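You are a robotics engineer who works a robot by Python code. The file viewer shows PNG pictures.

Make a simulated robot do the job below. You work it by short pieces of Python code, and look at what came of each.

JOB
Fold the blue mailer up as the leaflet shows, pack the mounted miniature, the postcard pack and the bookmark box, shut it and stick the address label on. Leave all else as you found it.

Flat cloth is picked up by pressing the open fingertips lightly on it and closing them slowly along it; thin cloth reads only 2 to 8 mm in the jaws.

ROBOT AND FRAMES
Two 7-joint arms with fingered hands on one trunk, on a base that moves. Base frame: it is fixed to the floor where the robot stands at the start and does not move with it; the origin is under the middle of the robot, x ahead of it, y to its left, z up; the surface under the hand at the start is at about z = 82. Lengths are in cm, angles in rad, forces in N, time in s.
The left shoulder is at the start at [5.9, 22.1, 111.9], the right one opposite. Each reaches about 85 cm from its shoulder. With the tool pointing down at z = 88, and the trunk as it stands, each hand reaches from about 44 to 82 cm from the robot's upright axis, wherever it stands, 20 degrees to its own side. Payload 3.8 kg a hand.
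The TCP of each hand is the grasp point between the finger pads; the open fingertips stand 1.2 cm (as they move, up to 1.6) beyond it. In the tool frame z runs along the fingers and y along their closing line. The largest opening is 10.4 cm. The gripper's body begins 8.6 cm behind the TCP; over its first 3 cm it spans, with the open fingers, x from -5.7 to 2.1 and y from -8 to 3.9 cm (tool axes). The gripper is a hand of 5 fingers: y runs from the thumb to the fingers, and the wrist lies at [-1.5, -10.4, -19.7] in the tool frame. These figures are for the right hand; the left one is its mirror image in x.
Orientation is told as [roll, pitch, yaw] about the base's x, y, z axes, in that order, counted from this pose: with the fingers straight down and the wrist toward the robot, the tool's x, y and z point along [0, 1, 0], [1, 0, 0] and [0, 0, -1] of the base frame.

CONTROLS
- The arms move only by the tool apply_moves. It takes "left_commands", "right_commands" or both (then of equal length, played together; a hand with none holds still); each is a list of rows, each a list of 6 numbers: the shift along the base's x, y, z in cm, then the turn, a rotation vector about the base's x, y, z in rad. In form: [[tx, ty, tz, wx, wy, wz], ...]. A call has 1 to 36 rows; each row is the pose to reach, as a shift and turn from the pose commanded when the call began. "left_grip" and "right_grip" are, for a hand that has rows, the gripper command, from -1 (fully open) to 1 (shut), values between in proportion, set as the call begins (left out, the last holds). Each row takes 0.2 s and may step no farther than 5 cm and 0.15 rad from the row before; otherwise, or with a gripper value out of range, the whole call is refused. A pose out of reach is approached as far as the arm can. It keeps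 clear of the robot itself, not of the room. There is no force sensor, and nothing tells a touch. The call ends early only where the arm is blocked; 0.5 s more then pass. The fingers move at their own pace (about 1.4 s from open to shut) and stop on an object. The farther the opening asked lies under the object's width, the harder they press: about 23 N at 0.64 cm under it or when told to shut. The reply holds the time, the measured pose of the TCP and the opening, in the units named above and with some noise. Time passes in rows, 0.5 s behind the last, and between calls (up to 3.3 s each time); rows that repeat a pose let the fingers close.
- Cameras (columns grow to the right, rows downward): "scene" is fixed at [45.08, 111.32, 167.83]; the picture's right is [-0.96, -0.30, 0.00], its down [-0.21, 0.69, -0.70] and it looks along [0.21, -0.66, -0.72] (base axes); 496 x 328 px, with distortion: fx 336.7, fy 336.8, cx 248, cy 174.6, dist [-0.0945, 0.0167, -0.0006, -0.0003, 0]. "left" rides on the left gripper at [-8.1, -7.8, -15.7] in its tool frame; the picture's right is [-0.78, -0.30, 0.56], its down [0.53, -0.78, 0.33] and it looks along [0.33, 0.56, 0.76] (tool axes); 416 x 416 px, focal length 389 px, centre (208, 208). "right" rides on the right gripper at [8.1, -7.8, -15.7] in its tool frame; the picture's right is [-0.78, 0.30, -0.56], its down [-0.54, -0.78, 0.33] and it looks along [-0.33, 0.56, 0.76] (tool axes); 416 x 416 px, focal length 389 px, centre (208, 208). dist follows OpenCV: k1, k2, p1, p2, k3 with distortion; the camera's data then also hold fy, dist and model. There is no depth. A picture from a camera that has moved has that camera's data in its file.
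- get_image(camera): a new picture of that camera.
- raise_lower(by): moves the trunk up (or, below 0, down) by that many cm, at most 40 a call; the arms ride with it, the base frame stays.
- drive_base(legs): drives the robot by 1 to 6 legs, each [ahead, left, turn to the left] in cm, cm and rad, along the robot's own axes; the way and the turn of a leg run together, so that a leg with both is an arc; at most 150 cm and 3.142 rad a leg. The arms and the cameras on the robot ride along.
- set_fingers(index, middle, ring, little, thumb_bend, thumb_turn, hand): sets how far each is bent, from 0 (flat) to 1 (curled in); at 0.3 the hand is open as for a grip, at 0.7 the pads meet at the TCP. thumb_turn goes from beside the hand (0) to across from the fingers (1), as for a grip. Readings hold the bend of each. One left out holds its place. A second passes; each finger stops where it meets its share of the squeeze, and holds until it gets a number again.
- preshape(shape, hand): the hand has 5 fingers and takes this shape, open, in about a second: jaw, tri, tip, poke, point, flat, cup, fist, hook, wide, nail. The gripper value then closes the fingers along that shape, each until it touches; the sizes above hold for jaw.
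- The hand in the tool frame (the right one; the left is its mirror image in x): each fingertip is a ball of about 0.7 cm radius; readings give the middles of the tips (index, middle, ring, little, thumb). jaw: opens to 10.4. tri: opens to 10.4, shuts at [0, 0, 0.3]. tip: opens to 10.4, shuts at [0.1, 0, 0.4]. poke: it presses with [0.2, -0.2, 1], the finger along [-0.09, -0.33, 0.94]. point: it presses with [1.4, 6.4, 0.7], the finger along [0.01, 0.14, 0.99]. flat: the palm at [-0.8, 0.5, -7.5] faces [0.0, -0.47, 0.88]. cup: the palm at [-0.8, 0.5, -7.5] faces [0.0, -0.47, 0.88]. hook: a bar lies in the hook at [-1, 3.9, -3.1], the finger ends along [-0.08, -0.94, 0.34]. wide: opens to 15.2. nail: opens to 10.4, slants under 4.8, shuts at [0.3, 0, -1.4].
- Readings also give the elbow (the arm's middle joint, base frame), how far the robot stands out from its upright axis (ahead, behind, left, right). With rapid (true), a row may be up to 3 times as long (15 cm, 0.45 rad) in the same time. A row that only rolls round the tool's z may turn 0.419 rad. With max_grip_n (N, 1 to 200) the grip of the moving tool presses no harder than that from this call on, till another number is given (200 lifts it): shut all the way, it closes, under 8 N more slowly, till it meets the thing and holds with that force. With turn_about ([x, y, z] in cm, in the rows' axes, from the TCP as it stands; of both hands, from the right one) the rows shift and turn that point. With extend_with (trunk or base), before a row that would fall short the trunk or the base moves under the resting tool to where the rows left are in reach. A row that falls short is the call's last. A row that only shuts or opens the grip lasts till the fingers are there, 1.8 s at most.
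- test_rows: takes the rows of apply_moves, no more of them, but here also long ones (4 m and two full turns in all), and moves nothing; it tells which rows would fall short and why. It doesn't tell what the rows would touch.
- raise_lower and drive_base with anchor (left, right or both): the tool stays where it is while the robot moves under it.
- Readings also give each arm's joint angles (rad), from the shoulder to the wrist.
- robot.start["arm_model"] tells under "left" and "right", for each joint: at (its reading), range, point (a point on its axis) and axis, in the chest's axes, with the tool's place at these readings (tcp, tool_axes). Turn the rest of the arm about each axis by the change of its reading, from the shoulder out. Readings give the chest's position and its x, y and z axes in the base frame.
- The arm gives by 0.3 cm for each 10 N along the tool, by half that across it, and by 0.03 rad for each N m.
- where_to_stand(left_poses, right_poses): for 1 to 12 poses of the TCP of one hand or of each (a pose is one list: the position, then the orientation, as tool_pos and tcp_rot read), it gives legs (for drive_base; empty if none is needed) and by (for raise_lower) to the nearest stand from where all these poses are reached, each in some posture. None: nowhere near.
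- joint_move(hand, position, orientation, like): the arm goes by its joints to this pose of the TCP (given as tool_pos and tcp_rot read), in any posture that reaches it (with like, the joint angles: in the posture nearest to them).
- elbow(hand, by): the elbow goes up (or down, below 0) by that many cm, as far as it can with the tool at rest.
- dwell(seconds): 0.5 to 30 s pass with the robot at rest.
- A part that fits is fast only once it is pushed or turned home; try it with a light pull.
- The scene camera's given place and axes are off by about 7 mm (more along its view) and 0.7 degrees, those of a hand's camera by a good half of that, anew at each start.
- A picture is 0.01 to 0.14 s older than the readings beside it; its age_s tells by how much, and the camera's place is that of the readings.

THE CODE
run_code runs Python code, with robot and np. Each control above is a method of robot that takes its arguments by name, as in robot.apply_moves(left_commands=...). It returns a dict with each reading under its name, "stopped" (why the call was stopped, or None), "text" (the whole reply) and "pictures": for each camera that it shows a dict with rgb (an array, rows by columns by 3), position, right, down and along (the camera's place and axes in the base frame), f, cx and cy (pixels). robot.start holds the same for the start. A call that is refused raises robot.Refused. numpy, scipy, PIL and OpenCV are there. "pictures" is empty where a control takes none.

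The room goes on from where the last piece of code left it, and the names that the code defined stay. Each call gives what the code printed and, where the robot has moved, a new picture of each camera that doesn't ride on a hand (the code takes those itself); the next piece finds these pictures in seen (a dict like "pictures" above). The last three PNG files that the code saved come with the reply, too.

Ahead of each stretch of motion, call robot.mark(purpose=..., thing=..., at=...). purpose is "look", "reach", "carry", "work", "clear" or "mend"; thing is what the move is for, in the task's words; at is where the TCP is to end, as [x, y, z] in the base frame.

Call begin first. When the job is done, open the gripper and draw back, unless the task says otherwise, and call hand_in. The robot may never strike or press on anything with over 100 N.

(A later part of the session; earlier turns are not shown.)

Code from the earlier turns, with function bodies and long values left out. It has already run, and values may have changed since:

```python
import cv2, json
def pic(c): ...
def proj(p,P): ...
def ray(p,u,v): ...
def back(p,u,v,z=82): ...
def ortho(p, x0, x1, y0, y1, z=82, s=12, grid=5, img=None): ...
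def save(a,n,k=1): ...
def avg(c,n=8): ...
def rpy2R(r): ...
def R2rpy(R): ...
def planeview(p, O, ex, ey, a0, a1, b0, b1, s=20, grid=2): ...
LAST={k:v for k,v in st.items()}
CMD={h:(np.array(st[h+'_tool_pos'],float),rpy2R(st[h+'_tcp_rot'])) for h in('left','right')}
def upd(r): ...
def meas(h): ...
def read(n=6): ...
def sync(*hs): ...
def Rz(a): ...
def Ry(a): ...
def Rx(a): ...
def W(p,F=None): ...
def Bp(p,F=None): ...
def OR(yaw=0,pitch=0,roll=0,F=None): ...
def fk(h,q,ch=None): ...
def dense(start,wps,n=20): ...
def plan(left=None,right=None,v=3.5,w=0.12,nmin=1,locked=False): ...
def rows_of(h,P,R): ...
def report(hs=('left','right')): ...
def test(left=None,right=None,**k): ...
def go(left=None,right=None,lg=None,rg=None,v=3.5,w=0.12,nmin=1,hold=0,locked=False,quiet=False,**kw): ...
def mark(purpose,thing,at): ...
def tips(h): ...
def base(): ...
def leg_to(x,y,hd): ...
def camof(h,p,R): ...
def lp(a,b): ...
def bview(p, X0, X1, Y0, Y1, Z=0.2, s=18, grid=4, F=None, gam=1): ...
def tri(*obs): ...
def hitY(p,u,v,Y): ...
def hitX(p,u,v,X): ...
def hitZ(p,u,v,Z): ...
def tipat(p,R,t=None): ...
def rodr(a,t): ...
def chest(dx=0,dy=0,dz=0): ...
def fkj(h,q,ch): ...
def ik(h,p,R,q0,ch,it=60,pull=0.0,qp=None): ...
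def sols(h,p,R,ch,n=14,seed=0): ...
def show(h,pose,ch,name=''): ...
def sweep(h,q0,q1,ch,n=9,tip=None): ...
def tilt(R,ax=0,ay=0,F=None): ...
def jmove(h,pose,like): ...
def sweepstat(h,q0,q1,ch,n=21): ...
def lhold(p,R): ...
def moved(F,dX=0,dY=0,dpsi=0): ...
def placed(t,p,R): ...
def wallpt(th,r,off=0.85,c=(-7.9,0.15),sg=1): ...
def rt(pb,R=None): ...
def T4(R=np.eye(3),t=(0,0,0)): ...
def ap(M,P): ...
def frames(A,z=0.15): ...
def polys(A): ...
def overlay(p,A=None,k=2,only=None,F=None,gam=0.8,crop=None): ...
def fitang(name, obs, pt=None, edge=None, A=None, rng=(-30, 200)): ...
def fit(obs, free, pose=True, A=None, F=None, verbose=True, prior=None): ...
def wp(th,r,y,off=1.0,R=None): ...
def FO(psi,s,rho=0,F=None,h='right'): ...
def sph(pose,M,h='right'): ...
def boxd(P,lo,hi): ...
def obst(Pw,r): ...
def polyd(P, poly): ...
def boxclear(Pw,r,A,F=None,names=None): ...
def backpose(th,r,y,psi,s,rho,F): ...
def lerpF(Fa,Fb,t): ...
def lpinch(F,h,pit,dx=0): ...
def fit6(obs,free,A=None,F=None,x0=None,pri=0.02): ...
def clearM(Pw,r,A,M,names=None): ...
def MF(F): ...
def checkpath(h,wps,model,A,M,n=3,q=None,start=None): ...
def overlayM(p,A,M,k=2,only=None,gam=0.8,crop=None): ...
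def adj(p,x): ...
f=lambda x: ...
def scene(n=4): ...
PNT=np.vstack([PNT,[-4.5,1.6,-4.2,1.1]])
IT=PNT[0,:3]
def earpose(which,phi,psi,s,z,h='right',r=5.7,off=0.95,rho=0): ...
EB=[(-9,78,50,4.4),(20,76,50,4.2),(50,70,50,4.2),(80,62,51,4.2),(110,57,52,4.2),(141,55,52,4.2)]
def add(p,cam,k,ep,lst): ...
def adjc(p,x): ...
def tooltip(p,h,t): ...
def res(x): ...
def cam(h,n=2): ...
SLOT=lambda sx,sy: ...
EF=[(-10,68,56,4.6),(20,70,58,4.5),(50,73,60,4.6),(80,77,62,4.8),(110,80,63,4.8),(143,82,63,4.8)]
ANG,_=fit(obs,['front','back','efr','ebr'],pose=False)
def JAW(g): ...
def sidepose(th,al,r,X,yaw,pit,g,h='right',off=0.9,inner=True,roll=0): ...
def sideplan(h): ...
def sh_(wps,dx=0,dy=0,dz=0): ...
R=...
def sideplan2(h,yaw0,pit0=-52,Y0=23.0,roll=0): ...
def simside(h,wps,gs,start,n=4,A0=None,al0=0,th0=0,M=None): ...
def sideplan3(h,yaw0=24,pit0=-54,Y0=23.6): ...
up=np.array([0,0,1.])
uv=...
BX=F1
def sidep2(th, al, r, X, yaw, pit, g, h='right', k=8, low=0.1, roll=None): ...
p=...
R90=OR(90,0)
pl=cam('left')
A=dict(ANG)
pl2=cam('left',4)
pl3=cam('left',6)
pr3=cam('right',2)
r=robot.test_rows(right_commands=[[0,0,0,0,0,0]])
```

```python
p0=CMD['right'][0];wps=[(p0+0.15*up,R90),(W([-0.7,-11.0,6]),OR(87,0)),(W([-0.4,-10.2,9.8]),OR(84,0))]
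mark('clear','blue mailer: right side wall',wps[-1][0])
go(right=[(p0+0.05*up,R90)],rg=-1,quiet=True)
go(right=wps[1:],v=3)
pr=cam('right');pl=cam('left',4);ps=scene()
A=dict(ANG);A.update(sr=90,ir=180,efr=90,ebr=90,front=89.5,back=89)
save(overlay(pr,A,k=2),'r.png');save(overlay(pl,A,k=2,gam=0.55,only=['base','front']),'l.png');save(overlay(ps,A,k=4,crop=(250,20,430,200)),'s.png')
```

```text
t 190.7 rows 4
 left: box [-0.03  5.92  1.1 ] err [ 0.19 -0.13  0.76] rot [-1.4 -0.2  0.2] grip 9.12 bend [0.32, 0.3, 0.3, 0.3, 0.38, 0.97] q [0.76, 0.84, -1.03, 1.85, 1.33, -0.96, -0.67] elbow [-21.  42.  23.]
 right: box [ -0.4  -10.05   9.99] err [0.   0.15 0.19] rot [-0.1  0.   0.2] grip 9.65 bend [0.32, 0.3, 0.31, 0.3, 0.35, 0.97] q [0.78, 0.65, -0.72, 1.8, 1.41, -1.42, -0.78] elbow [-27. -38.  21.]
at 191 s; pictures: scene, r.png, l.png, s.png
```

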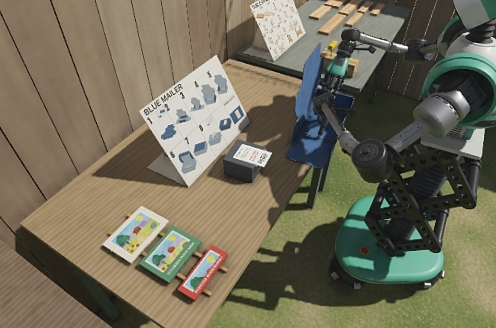

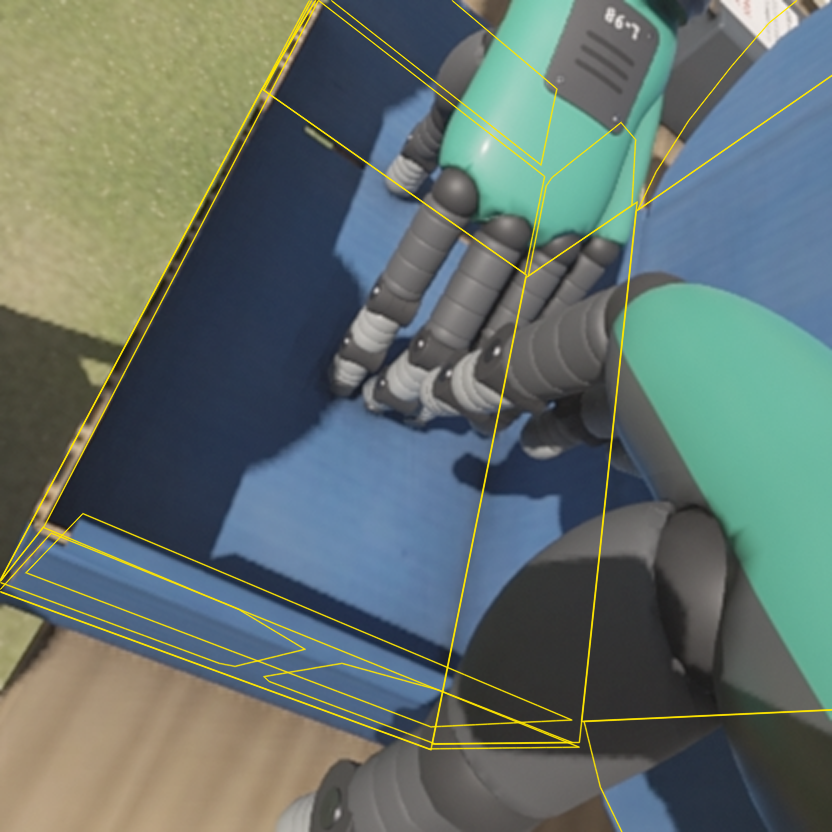

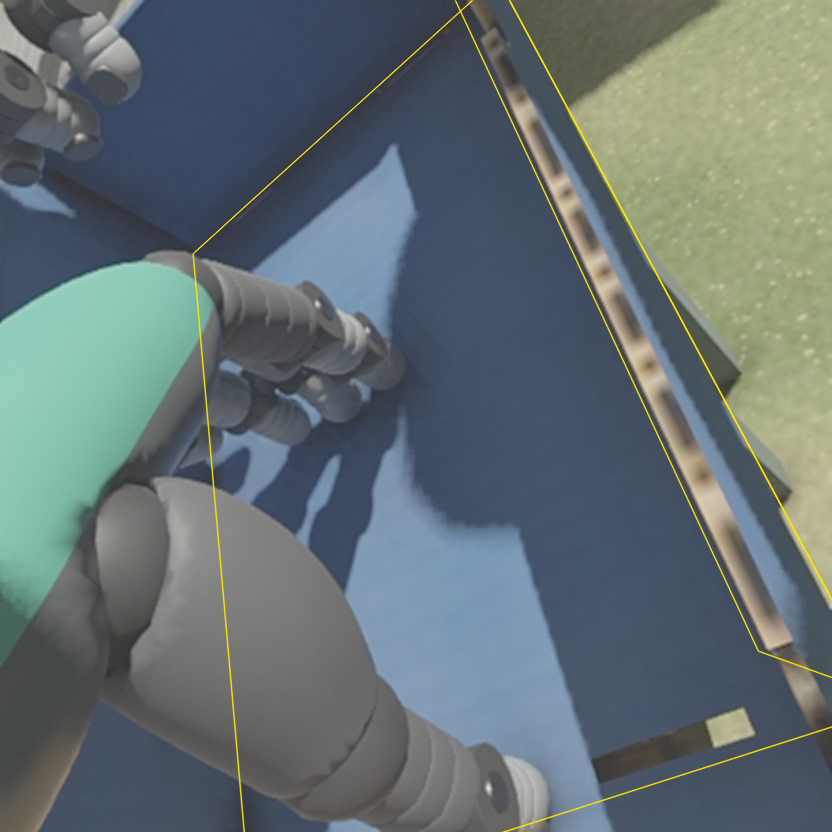

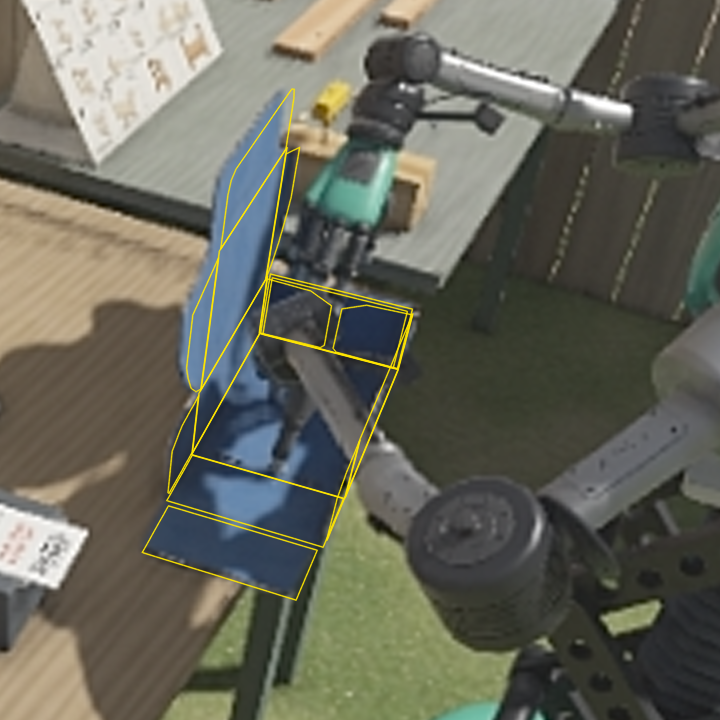

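```python
ANG.update(sr=90,ir=180,efr=90,ebr=90,front=88,back=87,lid=0.5)
save(np.hstack([overlay(pr,k=2),overlay(ps,k=4,crop=(250,20,430,228))]),'r.png')
def both(left,right,ml,mr,**k):
    out,N=plan(left,right,**k);res=[]
    for i in range(N):
        pl_=(out['left'][0][i],out['left'][1][i]) if 'left' in out else CMD['left'];pr_=(out['right'][0][i],out['right'][1][i]) if 'right' in out else CMD['right']
        A_,ra=sph(pl_,ml,'left');B_,rb=sph(pr_,mr,'right')
        print(i,'hands',(np.linalg.norm(A_[:,None]-B_[None],axis=2)-ra[:,None]-rb[None]).min().round(1),'L',clearM(A_,ra,ANG,MF(BX)),{a:v for a,v in obst(A_,ra).items() if v<4},'R',clearM(B_,rb,ANG,MF(BX)))
RL=CMD['left'][1]
holdR=(W([0.25,-4.15,0.42]),OR(80,0,0))
Rw=[(W([-0.2,-7,10.4]),OR(82,0)),(W([0.25,-4.15,8.3]),OR(80,0)),holdR]
Lw=[(W([-0.2,6.5,5]),RL),(W([0,13,11]),OR(-80,4)),(W([2.5,26,11.5]),FO(-79,48,h='left'))]
both(Lw,Rw,JAW(-1),JAW(-1),v=3.5)
print(np.array([Bp(holdR[0]+holdR[1]@t) for t in JAW(-1)[[0,4,8,12,16],:3]]).round(2))
print(PNT.round(1))
```

```text
0 hands 2.8 L {'base': (0.8, 4), 'sl': (0.9, 16)} {} R {}
1 hands 0.1 L {} {} R {'sr': (1.7, 16), 'ir': (2.1, 16)}
2 hands -0.3 L {} {} R {'lid': (2.2, 14), 'efr': (2.3, 16), 'sr': (1.0, 16), 'ir': (1.0, 16)}
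3 hands 1.0 L {'lid': (2.4, 14)} {} R {'lid': (1.9, 14), 'ebr': (2.3, 16), 'efr': (1.8, 16), 'sr': (1.0, 16), 'ir': (0.4, 16)}
4 hands 4.1 L {'lid': (1.9, 14), 'dl': (2.1, 15)} {} R {'back': (2.0, 12), 'lid': (1.7, 14), 'ebr': (1.4, 16), 'efr': (0.8, 16), 'sr': (1.0, 16), 'ir': (0.3, 16)}
5 hands 7.8 L {'lid': (1.5, 14), 'dl': (1.3, 14)} {} R {'back': (1.8, 12), 'lid': (1.7, 14), 'ebr': (1.3, 16), 'efr': (0.8, 16), 'sr': (1.0, 16), 'ir': (0.3, 16)}
6 hands 11.6 L {'dl': (0.6, 14)} {} R {'base': (1.7, 4), 'back': (1.6, 14), 'lid': (1.6, 14), 'ebr': (1.3, 16), 'efr': (0.8, 16), 'sr': (1.0, 16), 'ir': (0.3, 16)}
7 hands 15.3 L {'dl': (0.0, 14)} {} R {'base': (-0.2, 4), 'back': (1.5, 14), 'lid': (1.7, 14), 'ebr': (1.2, 16), 'efr': (0.8, 16), 'sr': (1.0, 16), 'ir': (0.3, 16)}
8 hands 17.0 L {'dl': (1.1, 14)} {} R {'base': (-0.9, 0), 'back': (1.4, 14), 'lid': (1.7, 15), 'ebr': (1.4, 16), 'efr': (0.8, 16), 'sr': (1.0, 16), 'ir': (0.4, 16)}
[[ 0.66  1.77  0.14]
 [ 2.36  1.47  0.02]
 [ 4.02  1.23  0.44]
 [ 5.48  1.02  1.94]
 [-0.77 -9.96  0.22]]
[[  1.2   9.7  -2.5   0.8]
 [  1.2   7.8  -3.8   0.9]
 [  1.2   5.9  -5.2   1. ]
 [  1.2   4.1  -6.7   1.1]
 [  1.2   2.4  -8.2   1.5]
 [ -1.1  -0.6  -3.7   1. ]
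 [ -1.1   2.3  -3.5   1.2]
 [ -1.    2.6  -8.2   1.6]
 [ -2.9  -0.6  -3.7   1. ]
 [ -2.9   2.3  -3.5   1.2]
 [ -3.    2.2  -8.4   1.5]
 [ -4.6  -0.6  -3.7   1. ]
 [ -4.8   1.5  -8.6   1.3]
 [  4.2   5.7  -4.7   0.8]
 [  4.    3.   -6.    1. ]
 [  3.2   0.5  -7.5   1.7]
 [  2.   -2.5  -9.8   1.9]
 [ -1.5  -0.8 -10.4   2.3]
 [  0.8  -1.2 -10.8   1.8]
 [ -3.8  -1.2 -10.8   1.8]
 [ -1.5  -5.3 -13.5   3.5]
 [ -1.5  -8.  -16.5   4.2]
 [ -1.5 -10.4 -19.7   5.2]
 [  8.1  -8.3 -16.4   2.4]
 [  4.5  -7.  -15.5   1.2]
 [ -4.5   1.6  -4.2   1.1]]
at 191 s; pictures: r.png
```

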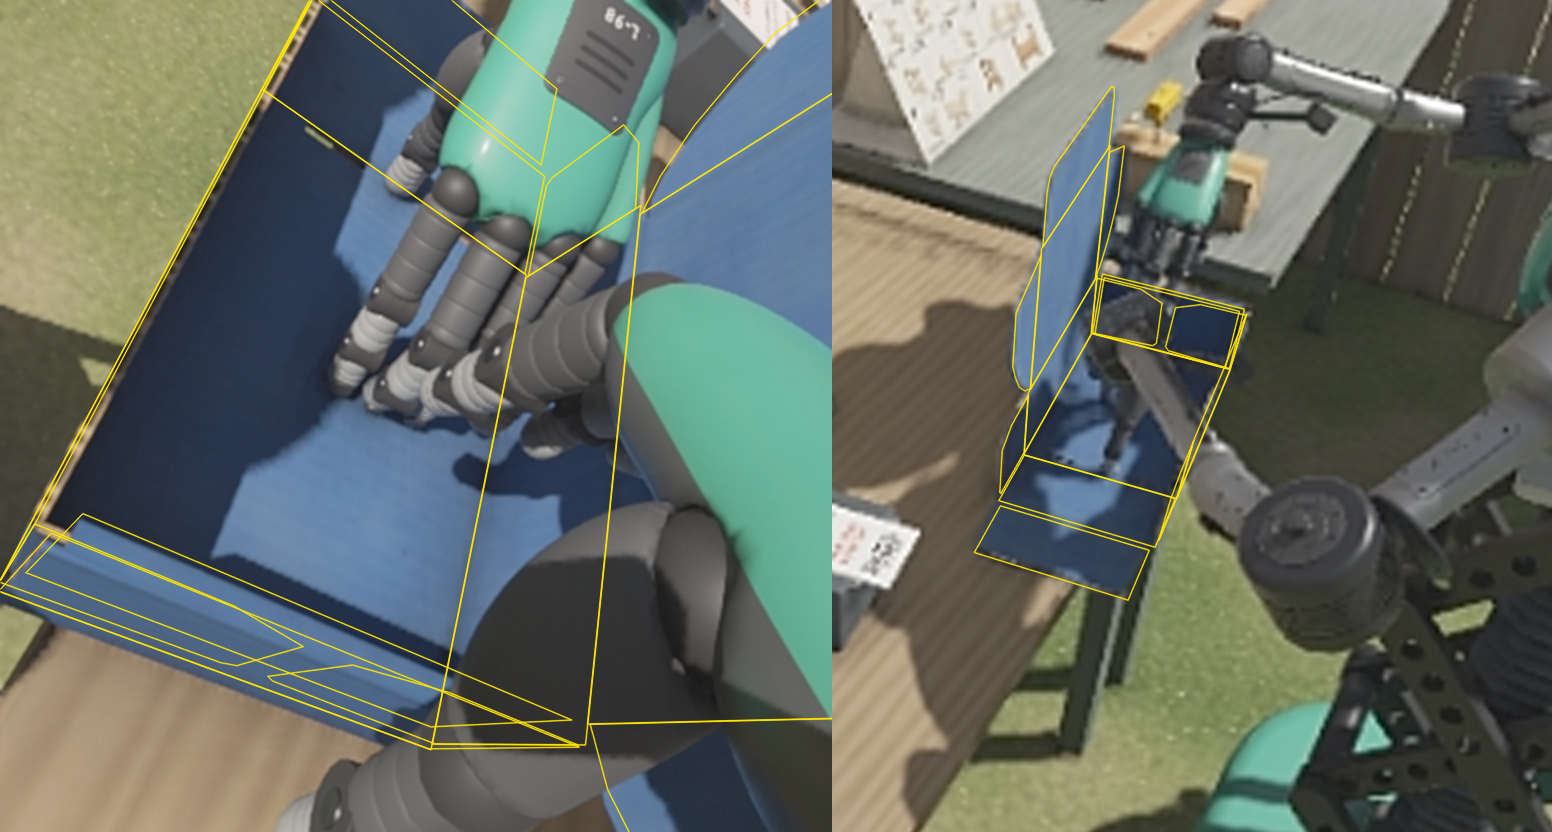

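```python
def plan2(left=None,right=None,dl=0,dr=0,vl=3.5,vr=3.5,w=0.12,hold=0):
    o={}
    for h,x,d,v in (('left',left,dl,vl),('right',right,dr,vr)):
        if not x: continue
        P,R=plan(**{h:x},v=v,w=w)[0][h]
        o[h]=(np.concatenate([np.repeat(CMD[h][0][None],d,0),P]),np.concatenate([np.repeat(CMD[h][1][None],d,0),R]))
    N=max(len(P) for P,R in o.values())+hold
    return {h:(np.concatenate([P,np.repeat(P[-1:],N-len(P),0)]),np.concatenate([R,np.repeat(R[-1:],N-len(R),0)])) for h,(P,R) in o.items()},N
def run2(pl_,lg=None,rg=None,quiet=False,**kw):
    out,N=pl_;ok=True
    for i in range(0,N,36):
        a={h+'_commands':rows_of(h,P[i:i+36],R[i:i+36]) for h,(P,R) in out.items()}
        if i==0:
            if lg is not None:a['left_grip']=float(lg)
            if rg is not None:a['right_grip']=float(rg)
        r=upd(robot.apply_moves(**a,**kw))
        if r['stopped']:
            print('STOPPED',r['stopped']);print(r['text']);sync(*out.keys());ok=False;break
        for h,(P,R) in out.items(): CMD[h]=(P[i:i+36][-1].copy(),R[i:i+36][-1].copy())
    if not quiet: print('t',LAST['time_s'],'rows',N);report()
    return ok
def test2(pl_):
    out,N=pl_;idx=np.unique(np.round(np.linspace(0,N-1,min(N,36))).astype(int))
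    r=robot.test_rows(**{h+'_commands':rows_of(h,P[idx],R[idx]) for h,(P,R) in out.items()})
    print(N,'rows:',r['text'].split('fingertips')[0][:700]);return 'every row is in reach' in r['text']
def both2(pl_,ml,mr,A=None,M=None,step=1):
    out,N=pl_;A=A or ANG;M=MF(BX) if M is None else M
    for i in range(0,N,step):
        a=(out['left'][0][i],out['left'][1][i]) if 'left' in out else CMD['left'];b=(out['right'][0][i],out['right'][1][i]) if 'right' in out else CMD['right']
        A_,ra=sph(a,ml,'left');B_,rb=sph(b,mr,'right');f=lambda c:{k:v for k,v in c.items() if v[0]<1.5}
        print(i,'hands',(np.linalg.norm(A_[:,None]-B_[None],axis=2)-ra[:,None]-rb[None]).min().round(1),'L',f(clearM(A_,ra,A,M)),{a:v for a,v in obst(A_,ra).items() if v<4},'R',f(clearM(B_,rb,A,M)),{a:v for a,v in obst(B_,rb).items() if v<4})
holdR=(W([-0.4,-3.9,0.45]),OR(72,0,0))
Rw=[(W([-0.4,-7,10.4]),OR(79,0)),(W([-0.4,-3.9,8.2]),OR(73,0)),(W([-0.4,-3.9,2.5]),OR(72,0)),holdR]
ITL=IT*[-1,1,1]
hov=placed(ITL,W([3.5,22.5,10.0]),FO(-79,48,h='left'));print(Bp(hov[0]))
Lw=[(W([-0.3,6.8,5]),RL),(W([-0.8,14,11.5]),OR(-80,4)),(W([-0.3,24,12.5]),OR(-80,9)),hov]
P1=plan2(Lw,Rw,dr=2,vr=2.6);both2(P1,JAW(-1),JAW(-1));test2(P1)
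EBl=[earpose('b',*e,h='left') for e in EB]
app=[placed(ITL,W([8.0,22.0,6.2]),FO(-79,49,h='left')),placed(ITL,W([10.0,20.0,4.6]),FO(-78,50,h='left'))]
phis=[0,0,0]+[e[0] for e in EB]
def Aat(s):
    A=dict(ANG);A['ebl']=max(0,np.interp(s,np.arange(len(phis)),phis));return A
checkpath('left',app+EBl,PNT,Aat,MF(BX),n=2,start=hov)
```

```text
[ 2.78800481 32.55672625  9.5713744 ]
0 hands 3.3 L {'base': (0.8, 4), 'sl': (0.9, 16)} {} R {} {}
1 hands 3.0 L {} {} R {} {}
2 hands 3.2 L {} {} R {} {}
3 hands 3.3 L {} {} R {'sr': (1.3, 16)} {}
4 hands 4.7 L {} {} R {'sr': (1.2, 16), 'ir': (0.6, 16)} {}
5 hands 8.0 L {} {} R {'efr': (1.2, 16), 'sr': (1.4, 16), 'ir': (0.8, 16)} {}
6 hands 12.1 L {} {} R {'efr': (1.2, 16), 'sr': (1.4, 16), 'ir': (0.8, 16)} {}
7 hands 16.1 L {} {} R {'base': (0.1, 4), 'back': (1.4, 14), 'efr': (1.2, 16), 'sr': (1.4, 16), 'ir': (0.8, 16)} {}
8 hands 19.1 L {} {} R {'base': (-0.9, 0), 'back': (1.4, 14), 'efr': (1.2, 16), 'sr': (1.4, 16), 'ir': (0.8, 16)} {}
9 hands 21.5 L {} {} R {'base': (-0.9, 0), 'back': (1.4, 14), 'efr': (1.2, 16), 'sr': (1.4, 16), 'ir': (0.8, 16)} {}
10 hands 22.5 L {} {} R {'base': (-0.9, 0), 'back': (1.4, 14), 'efr': (1.2, 16), 'sr': (1.4, 16), 'ir': (0.8, 16)} {}
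11 rows: every row is in reach
left 
0.0 low 9.2 {} {'stand': 4.1} ik 0.0 0.72
0.5 low 7.2 {} {'stand': 1.9} ik 0.0 0.69
1.0 low 5.4 {'ebl': (2.0, 0)} {'stand': 0.2} ik 0.0 0.69
1.5 low 4.4 {'ebl': (1.4, 0)} {'stand': -0.2} ik 0.0 0.7
2.0 low 3.8 {'ebl': (1.1, 0)} {'stand': 0.9} ik 0.0 0.71
2.5 low 3.7 {'ebl': (0.8, 1)} {'stand': 2.5} ik 0.0 0.73
3.0 low 3.6 {'ebl': (0.4, 1)} {'stand': 3.7} ik 0.0 0.74
3.5 low 3.5 {'ebl': (-0.1, 1)} {'stand': 3.6} ik 0.0 0.77
4.0 low 3.4 {'ebl': (-0.1, 1)} {'stand': 3.7} ik 0.0 0.81
4.5 low 3.4 {'ebl': (-0.1, 0)} {'stand': 4.2} ik 0.0 0.76
5.0 low 3.4 {'ebl': (-0.1, 0)} {} ik 0.0 0.67
5.5 low 3.4 {'ebl': (-0.0, 0)} {} ik 0.0 0.57
6.0 low 3.4 {'ebl': (-0.0, 0)} {} ik 0.0 0.5
6.5 low 3.4 {'ebl': (0.1, 0)} {} ik 0.0 0.45
7.0 low 3.4 {'ebl': (0.1, 0)} {} ik 0.0 0.43
7.5 low 3.4 {'ebl': (0.2, 0)} {} ik 0.0 0.44
8.0 low 3.4 {'ebl': (0.2, 0), 'dl': (2.1, 12)} {} ik 0.0 0.47
at 193 s; pictures: scene
```

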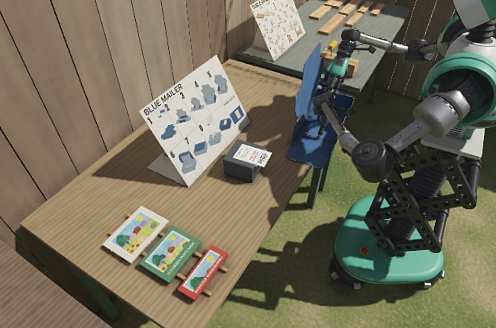

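```python
hov=placed(ITL,W([3.5,20.5,10.5]),FO(-74,50,h='left'))
app=[placed(ITL,W([8.2,19.0,7.8]),FO(-73,52,h='left')),placed(ITL,W([10.2,18.2,6.0]),FO(-74,52,h='left'))]
EBL=[(-10,75,51,4.4)]+EB[1:]
EBl=[earpose('b',*e,h='left') for e in EBL]
checkpath('left',app+EBl,PNT,Aat,MF(BX),n=2,start=hov)
print('--- to front ear')
EFl=[earpose('f',*e,h='left') for e in EF]
for w in EBl+EFl: print(Bp(w[0]+w[1]@ITL).round(1),end=' ')
Lw=[(W([-0.3,6.8,5]),RL),(W([-0.8,14,11.5]),OR(-80,4)),(W([-0.6,23,12.3]),OR(-77,10)),hov]
P1=plan2(Lw,Rw,dr=2,vr=2.6);both2(P1,JAW(-1),JAW(-1))
```

```text
0.0 low 9.7 {} {} ik 0.0 0.67
0.5 low 8.5 {} {'stand': 4.2} ik 0.0 0.7
1.0 low 7.0 {'ebl': (0.8, 0)} {'stand': 3.4} ik 0.0 0.69
1.5 low 6.2 {'ebl': (0.6, 0)} {'stand': 3.0} ik 0.0 0.7
2.0 low 5.2 {'ebl': (1.1, 0)} {'stand': 2.9} ik 0.0 0.71
2.5 low 4.3 {'ebl': (0.8, 1)} {'stand': 3.2} ik 0.0 0.74
3.0 low 3.6 {'ebl': (0.5, 1)} {'stand': 3.6} ik 0.0 0.76
3.5 low 3.4 {'ebl': (-0.1, 1)} {'stand': 3.6} ik 0.0 0.79
4.0 low 3.4 {'ebl': (-0.1, 1)} {'stand': 3.7} ik 0.0 0.82
4.5 low 3.4 {'ebl': (-0.1, 0)} {'stand': 4.2} ik 0.0 0.76
5.0 low 3.4 {'ebl': (-0.1, 0)} {} ik 0.0 0.67
5.5 low 3.4 {'ebl': (-0.0, 0)} {} ik 0.0 0.57
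6.0 low 3.4 {'ebl': (-0.0, 0)} {} ik 0.0 0.5
6.5 low 3.4 {'ebl': (0.1, 0)} {} ik 0.0 0.45
7.0 low 3.4 {'ebl': (0.1, 0)} {} ik 0.0 0.43
7.5 low 3.4 {'ebl': (0.2, 0)} {} ik 0.0 0.44
8.0 low 3.4 {'ebl': (0.2, 0), 'dl': (2.1, 12)} {} ik 0.0 0.47
--- to front ear
[10.1 17.1  4.4] [ 7.  17.4  4.2] [ 4.2 16.1  4.2] [ 2.5 13.6  4.2] [ 2.2 10.6  4.2] [3.6 7.9 4.2] [-10.   17.1   4.6] [-6.9 17.4  4.5] [-4.2 16.1  4.6] [-2.5 13.6  4.8] [-2.2 10.6  4.8] [-3.7  7.7  4.8] 0 hands 3.3 L {'base': (0.7, 4), 'sl': (0.8, 16)} {} R {} {}
1 hands 3.0 L {} {} R {} {}
2 hands 2.8 L {} {} R {} {}
3 hands 2.6 L {} {} R {'sr': (1.3, 16)} {}
4 hands 3.6 L {} {} R {'sr': (1.2, 16), 'ir': (0.6, 16)} {}
5 hands 6.7 L {} {} R {'efr': (1.2, 16), 'sr': (1.4, 16), 'ir': (0.8, 16)} {}
6 hands 10.5 L {} {} R {'efr': (1.2, 16), 'sr': (1.4, 16), 'ir': (0.8, 16)} {}
7 hands 14.3 L {} {} R {'base': (0.1, 4), 'back': (1.4, 14), 'efr': (1.2, 16), 'sr': (1.4, 16), 'ir': (0.8, 16)} {}
8 hands 17.3 L {} {} R {'base': (-0.9, 0), 'back': (1.4, 14), 'efr': (1.2, 16), 'sr': (1.4, 16), 'ir': (0.8, 16)} {}
9 hands 19.6 L {} {} R {'base': (-0.9, 0), 'back': (1.4, 14), 'efr': (1.2, 16), 'sr': (1.4, 16), 'ir': (0.8, 16)} {}
10 hands 20.7 L {} {} R {'base': (-0.9, 0), 'back': (1.4, 14), 'efr': (1.2, 16), 'sr': (1.4, 16), 'ir': (0.8, 16)} {}
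at 193 s; pictures: none, as the robot has not moved
```

```python
mark('reach','blue mailer: left back ear',hov[0])
if run2(P1):
    upd(robot.set_fingers(index=0,middle=1,ring=1,little=1,thumb_bend=0.33,thumb_turn=0.13,hand='left'))
    print(LAST['left_fingertips'],LAST['left_bend']);print(tips('right'))
    pr=cam('right');pl=cam('left');ps=scene()
    save(overlay(pr,k=2),'r.png');save(overlay(pl,k=2),'l.png');save(overlay(ps,k=4,crop=(220,20,430,200)),'s.png')
```

```text
t 196.3 rows 11
 left: box [ 1.99 30.57 10.51] err [0.08 0.11 0.09] rot [-0.1 -0.  -0.2] grip 9.65 bend [0.32, 0.3, 0.3, 0.3, 0.3, 0.97] q [0.79, 1.32, -0.79, 1.84, 1.66, -1.27, -0.8] elbow [-28.  51.  33.]
 right: box [-0.19 -3.68  1.2 ] err [0.21 0.22 0.75] rot [ 1.4 -1.4  0.1] grip 9.44 bend [0.3, 0.3, 0.31, 0.3, 0.38, 0.98] q [0.64, 0.54, -0.85, 1.75, 1.12, -1.14, -0.59] elbow [-28. -35.  18.]
[[-1.02, 7.58, -0.61], [1.01, 1.55, -0.15], [2.88, 1.6, 0.08], [4.27, 1.08, -0.9], [-4.13, -5.83, -0.39]] [0.17, 0.67, 0.63, 0.65, 0.33, 0.71]
[[ 1.03  2.06  1.05]
 [ 2.65  1.62  0.91]
 [ 4.21  1.12  1.47]
 [ 5.61  0.37  3.3 ]
 [-1.98 -9.15  0.91]]
at 198 s; pictures: scene, r.png, l.png, s.png
```

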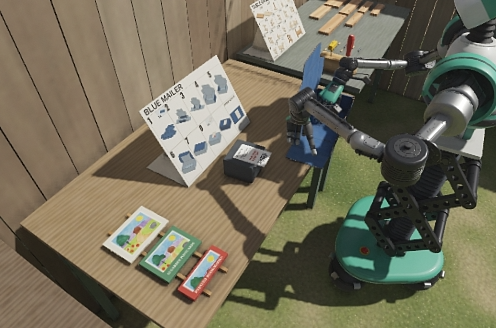

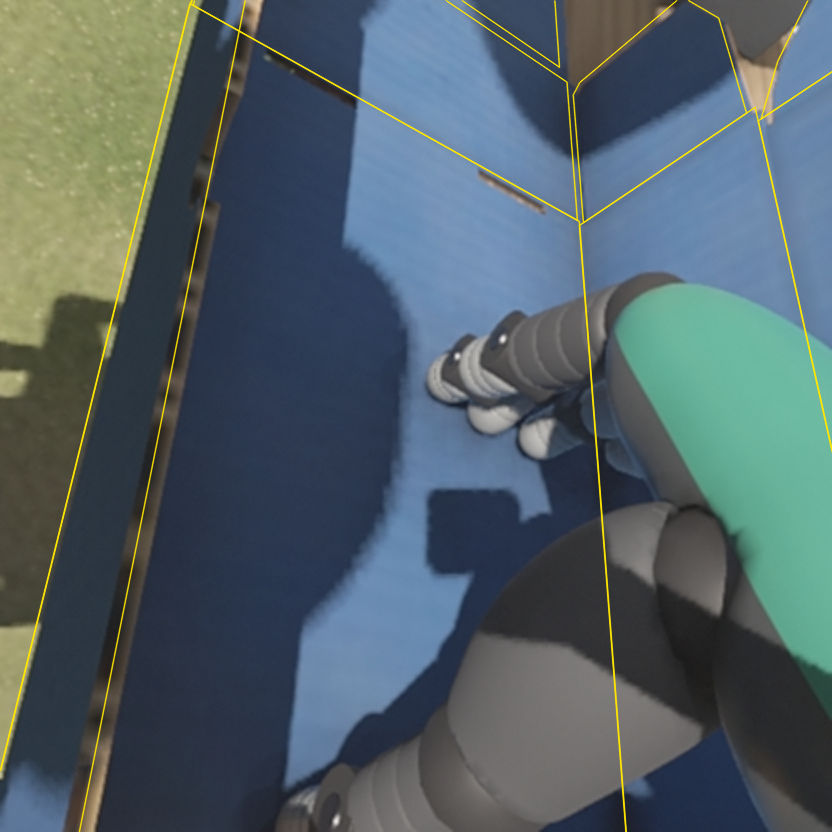

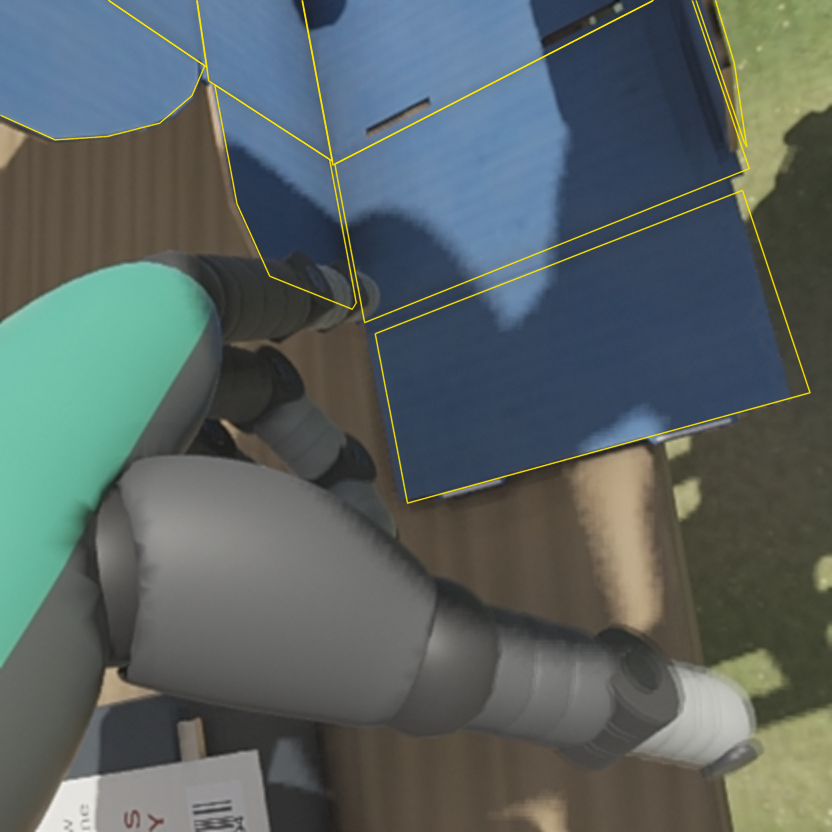

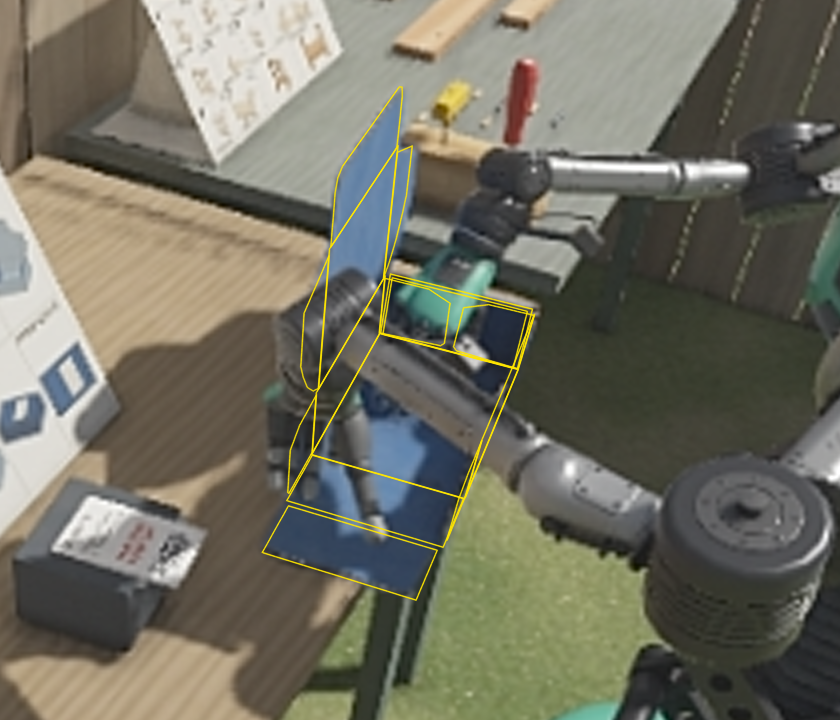

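```python
pl=cam('left');im=overlay(pl,k=2)
p,R=meas('left');uv,z=proj(pl,p+R@ITL);cv2.circle(im,tuple(np.round(uv[0]*2).astype(int)),6,(255,0,0),1);save(im,'l.png')
r=robot.test_rows(left_commands=[[0,0,0,0,0,0]]);print(r['text']);print(p+R@ITL)
```

```text
Traceback (most recent call last):
  File "code95", line 2, in <module>
    p,R=meas('left');uv,z=proj(pl,p+R@ITL);cv2.circle(im,tuple(np.round(uv[0]*2).astype(int)),6,(255,0,0),1);save(im,'l.png')
                                                         ~~~~~^^^^^^^^^^^^^^^^^^^^^^^^^^^^^^^
TypeError: 'numpy.int64' object is not iterable
at 200 s; pictures: none, as the robot has not moved
```

```python
uv,z=proj(pl,(p+R@ITL)[None]);cv2.circle(im,tuple(np.round(uv[0]*2).astype(int)),6,(255,0,0),1);save(im,'l.png')
r=robot.test_rows(left_commands=[[0,0,0,0,0,0]]);print(r['text']);print(p+R@ITL)
```

```text
every row is in reach
left fingertips at the last pose, as now bent (base frame): [[52.7, 13.1, 92.7], [53.4, 22.7, 98.2], [55.0, 23.0, 98.9], [55.2, 24.5, 96.8], [42.0, 23.6, 99.3]]
[52.64717701 13.23035128 92.74258025]
at 202 s; pictures: scene, l.png
```

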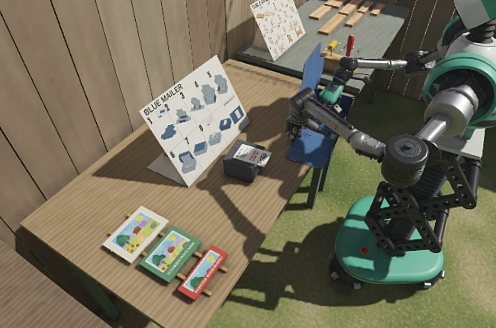

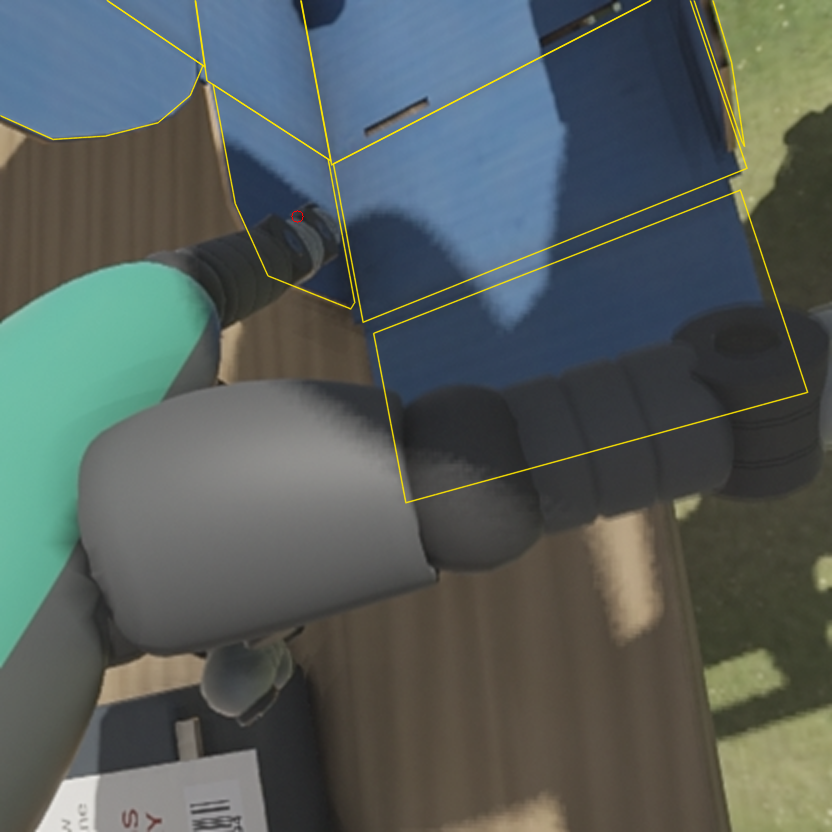

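```python
th=R.T@(np.array([42.0,23.6,99.3])-p);print(th.round(1))
PNL=PNT.copy();t_=th*[-1,1,1];b_=np.array([2,-2.5,-9.8])
PNL[13,:3]=t_;PNL[14,:3]=b_+(t_-b_)*0.7;PNL[15,:3]=b_+(t_-b_)*0.35;PNL[14,3]=1.2
print(PNL[13:17].round(1))
checkpath('left',app+EBl,PNL,Aat,MF(BX),n=1,start=CMD['left'])
bk=[earpose('b',105,62,52,5.0,h='left',off=2.4),placed(ITL,W([-1,15.5,6.6]),FO(-66,54,h='left')),placed(ITL,W([-6.8,19.6,8.0]),FO(-68,55,h='left')),placed(ITL,W([-10.3,18.6,6.4]),FO(-68,56,h='left'))]
phf=[0]*5+[e[0] for e in EF]
def Aat2(s):
    A=dict(ANG);A['ebl']=float(np.interp(s,[0,1],[138,92]));A['efl']=max(0,np.interp(s,np.arange(len(phf)),phf));return A
print('---');checkpath('left',bk+EFl,PNL,Aat2,MF(BX),n=2,start=EBl[-1])
PR,rr=sph(meas('right'),JAW(-1))
print([float((np.linalg.norm(sph(w,PNL,'left')[0][:,None]-PR[None],axis=2)-PNL[:,3][:,None]-rr[None]).min().round(1)) for w in EBl+EFl])
test(left=app+EBl+bk+EFl)
```

```text
[-10.4  -3.2  -6. ]
[[10.4 -3.2 -6.   0.8]
 [ 7.9 -3.  -7.2  1.2]
 [ 4.9 -2.8 -8.5  1.7]
 [ 2.  -2.5 -9.8  1.9]]
0.0 low 9.7 {} {} ik 0.0 0.67
1.0 low 7.0 {'ebl': (0.8, 0)} {'stand': 3.4} ik 0.0 0.68
2.0 low 5.2 {'ebl': (1.1, 0)} {'stand': 2.9} ik 0.0 0.69
3.0 low 3.6 {'ebl': (0.5, 1)} {'stand': 3.6} ik 0.0 0.74
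4.0 low 3.4 {'ebl': (-0.1, 1)} {'stand': 3.7} ik 0.0 0.8
5.0 low 3.4 {'ebl': (-0.1, 0)} {} ik 0.0 0.67
6.0 low 3.4 {'ebl': (-0.0, 0)} {} ik 0.0 0.5
7.0 low 3.4 {'ebl': (0.1, 0)} {} ik 0.0 0.44
8.0 low 3.4 {'ebl': (0.2, 0), 'dl': (2.1, 12)} {} ik 0.0 0.48
---
0.0 low 3.4 {'ebl': (-0.1, 0), 'dl': (2.1, 12)} {} ik 0.0 0.48
0.5 low 3.6 {'ebl': (0.1, 0)} {} ik 0.0 0.47
1.0 low 4.2 {'ebl': (0.1, 0)} {} ik 0.0 0.46
1.5 low 5.0 {'ebl': (1.7, 0)} {} ik 0.0 0.44
2.0 low 5.8 {} {} ik 0.0 0.4
2.5 low 6.8 {} {} ik 0.0 0.32
3.0 low 7.2 {'efl': (1.6, 0)} {} ik 0.0 0.23
3.5 low 6.6 {'efl': (0.8, 0)} {} ik 0.0 0.15
4.0 low 5.6 {'efl': (1.3, 0)} {} ik 0.0 0.11
4.5 low 4.6 {'efl': (1.1, 0)} {} ik 0.0 0.12
5.0 low 3.8 {'efl': (1.0, 0)} {} ik 0.0 0.13
5.5 low 3.7 {'efl': (0.3, 0)} {} ik 0.0 0.18
6.0 low 3.7 {'efl': (-0.0, 0)} {} ik 0.0 0.25
6.5 low 3.7 {'efl': (-0.0, 0)} {} ik 0.0 0.31
7.0 low 3.8 {'efl': (-0.1, 0)} {} ik 0.0 0.37
7.5 low 3.9 {'efl': (-0.0, 0)} {} ik 0.0 0.42
8.0 low 4.0 {'efl': (-0.0, 0)} {} ik 0.0 0.46
8.5 low 4.0 {'ebl': (2.1, 0), 'efl': (0.0, 0)} {} ik 0.0 0.48
9.0 low 4.0 {'ebl': (2.1, 0), 'efl': (0.1, 0)} {} ik 0.0 0.49
9.5 low 4.0 {'efl': (0.3, 0)} {} ik 0.0 0.49
10.0 low 4.0 {'efl': (0.1, 0)} {} ik 0.0 0.46
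[15.0, 14.3, 12.3, 9.6, 6.6, 4.3, 16.6, 15.2, 12.9, 10.0, 7.1, 5.3]
21 rows: every row is in reach
left fingertips at the last pose, as now bent (base frame): [[43.7, 1.5, 87.0], [45.8, 9.4, 94.5], [47.4, 9.4, 95.2], [48.2, 10.5, 94.7], [34.6, 11.6, 96.0]]
at 204 s; pictures: scene
```

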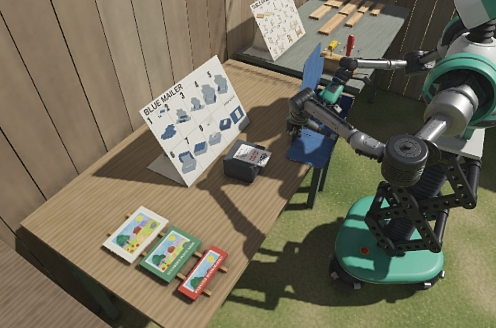

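```python
mark('reach','blue mailer: left back ear',EBl[0][0])
ok=go(left=app+EBl[:1],v=3,quiet=True)
if ok:
    mark('work','blue mailer: left back ear',EBl[-1][0])
    ok=go(left=EBl[1:],v=2.2,w=0.1)
if ok:
    mark('reach','blue mailer: left front ear',EFl[0][0])
    go(left=bk[:3],v=3)
print(LAST['left_fingertips'])
pr=cam('right');pl=cam('left');ps=scene();A=dict(ANG);A['ebl']=91
save(overlay(pr,A,k=2),'r.png');save(overlay(pl,A,k=2),'l.png');save(overlay(ps,A,k=4,crop=(220,20,430,200)),'s.png')
```

```text
t 207.9 rows 10
 left: box [-1.11 16.78  4.48] err [0.06 0.01 0.01] rot [-0.1 -0.1 -0.1] grip 14.11 bend [0.06, 1.0, 1.0, 1.0, 0.34, 0.14] q [0.76, 1.05, -0.94, 2.04, 1.14, -1.23, -0.01] elbow [-23.  47.  27.]
 right: box [-0.14 -3.5   1.17] err [0.26 0.4  0.72] rot [ 0.9 -1.2  0.2] grip 9.46 bend [0.3, 0.3, 0.31, 0.3, 0.38, 0.97] q [0.66, 0.54, -0.87, 1.75, 1.12, -1.14, -0.57] elbow [-28. -35.  18.]
t 209.7 rows 7
 left: box [-9.43 29.42  8.79] err [-0.02  0.1  -0.  ] rot [-0.2  0.   0.1] grip 14.89 bend [0.0, 1.0, 1.0, 1.0, 0.34, 0.14] q [0.64, 1.68, -0.87, 2.29, 1.59, -1.0, -0.48] elbow [-34.  53.  40.]
 right: box [-0.12 -3.5   1.15] err [0.28 0.4  0.7 ] rot [ 0.9 -1.1  0.1] grip 9.44 bend [0.3, 0.3, 0.31, 0.3, 0.38, 0.97] q [0.66, 0.54, -0.87, 1.75, 1.12, -1.14, -0.57] elbow [-28. -35.  18.]
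[[-1.22, 9.73, -2.71], [0.92, -0.68, -5.6], [2.48, -0.98, -6.39], [3.62, -1.02, -6.73], [-10.3, -3.38, -6.1]]
at 210 s; pictures: scene, r.png, l.png, s.png
```

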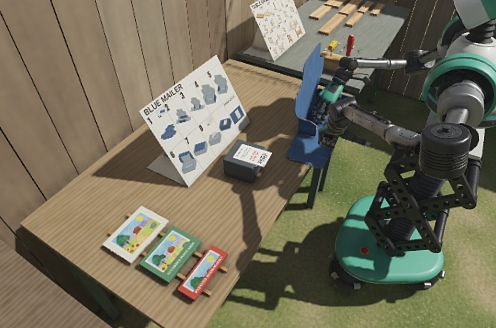

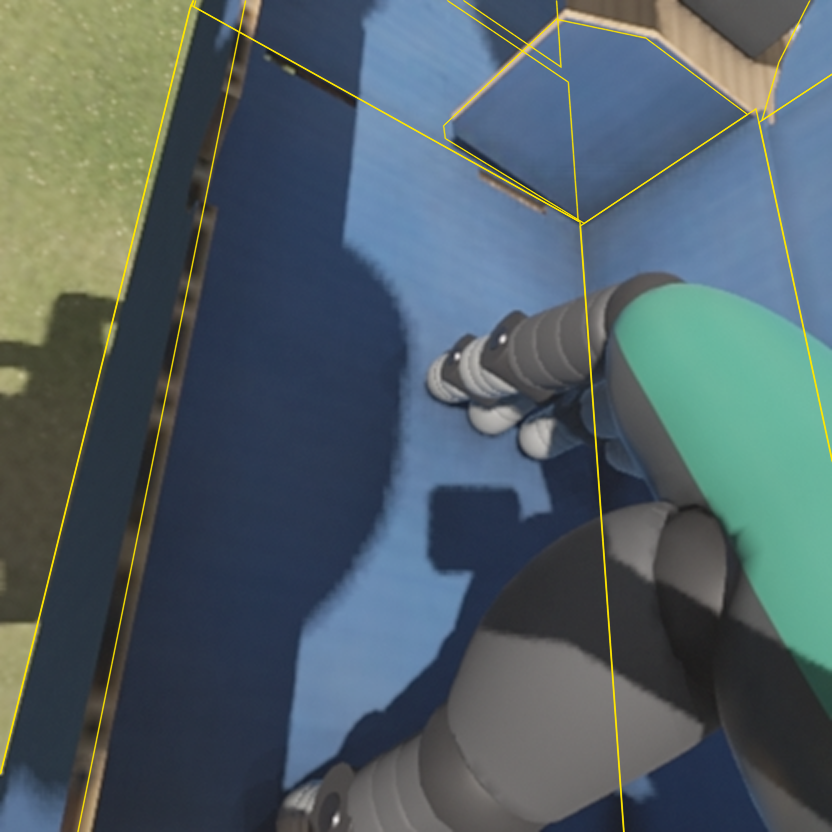

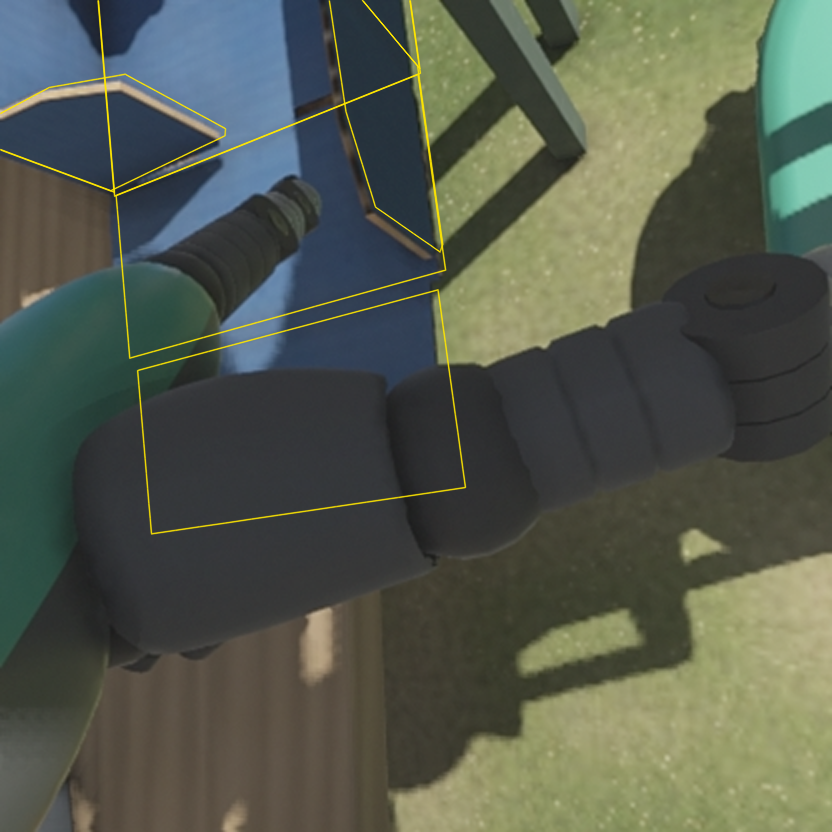

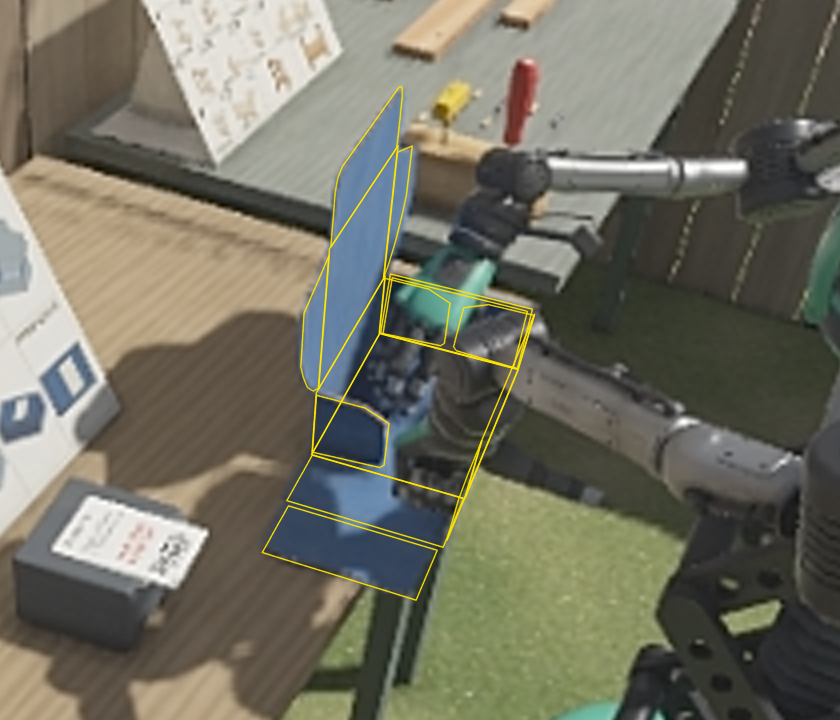

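```python
ANG['ebl']=89.5
EFL=[(-10,84,54,4.6),(20,85,56,4.5),(50,85,58,4.6),(80,85,60,4.8),(110,85,61,4.8),(143,85,61,4.8)]
EFl=[earpose('f',*e,h='left') for e in EFL]
ap2=[placed(ITL,W([-10.1,18.8,6.8]),FO(-80,54,h='left'))]
out_=[earpose('f',105,84,60,5.4,h='left',off=2.4),placed(ITL,W([-3.5,17,7.5]),FO(-75,56,h='left'))]
phf=[0]*2+[e[0] for e in EFL]+[93,93]
def Aat2(s):
    A=dict(ANG);A['efl']=max(0,np.interp(s,np.arange(len(phf)),phf));return A
checkpath('left',ap2+EFl+out_,PNL,Aat2,MF(BX),n=2)
test(left=ap2+EFl+out_)
```

```text
0.0 low 7.2 {'efl': (1.6, 0)} {} ik 0.0 0.22
0.5 low 6.8 {'efl': (0.8, 0)} {} ik 0.0 0.21
1.0 low 6.0 {'efl': (1.2, 0)} {} ik 0.0 0.22
1.5 low 4.7 {'efl': (1.1, 0)} {} ik 0.0 0.24
2.0 low 3.8 {'efl': (1.0, 1)} {} ik 0.0 0.27
2.5 low 3.7 {'efl': (0.2, 0)} {} ik 0.0 0.31
3.0 low 3.7 {'efl': (-0.0, 0)} {} ik 0.0 0.38
3.5 low 3.7 {'efl': (-0.0, 0)} {} ik 0.0 0.42
4.0 low 3.8 {'efl': (-0.1, 0)} {} ik 0.0 0.46
4.5 low 3.9 {'efl': (-0.1, 0)} {} ik 0.0 0.5
5.0 low 4.0 {'efl': (-0.0, 0)} {} ik 0.0 0.52
5.5 low 4.0 {'ebl': (2.1, 0), 'efl': (-0.0, 0)} {} ik 0.0 0.52
6.0 low 4.0 {'ebl': (2.1, 1), 'efl': (0.1, 0)} {} ik 0.0 0.53
6.5 low 4.0 {'efl': (-0.2, 0)} {} ik 0.0 0.5
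7.0 low 4.0 {'ebl': (2.5, 9), 'efl': (0.1, 0)} {} ik 0.0 0.48
7.5 low 4.2 {'efl': (-0.3, 0)} {} ik 0.0 0.51
8.0 low 4.6 {'ebl': (1.7, 0), 'efl': (0.2, 0)} {} ik 0.0 0.53
8.5 low 5.5 {} {} ik 0.0 0.48
9.0 low 6.7 {} {} ik 0.0 0.38
12 rows: every row is in reach
left fingertips at the last pose, as now bent (base frame): [[45.2, 10.6, 89.8], [46.3, 19.6, 96.2], [47.9, 19.9, 96.8], [49.0, 19.9, 97.2], [34.9, 20.6, 97.4]]
at 212 s; pictures: scene
```

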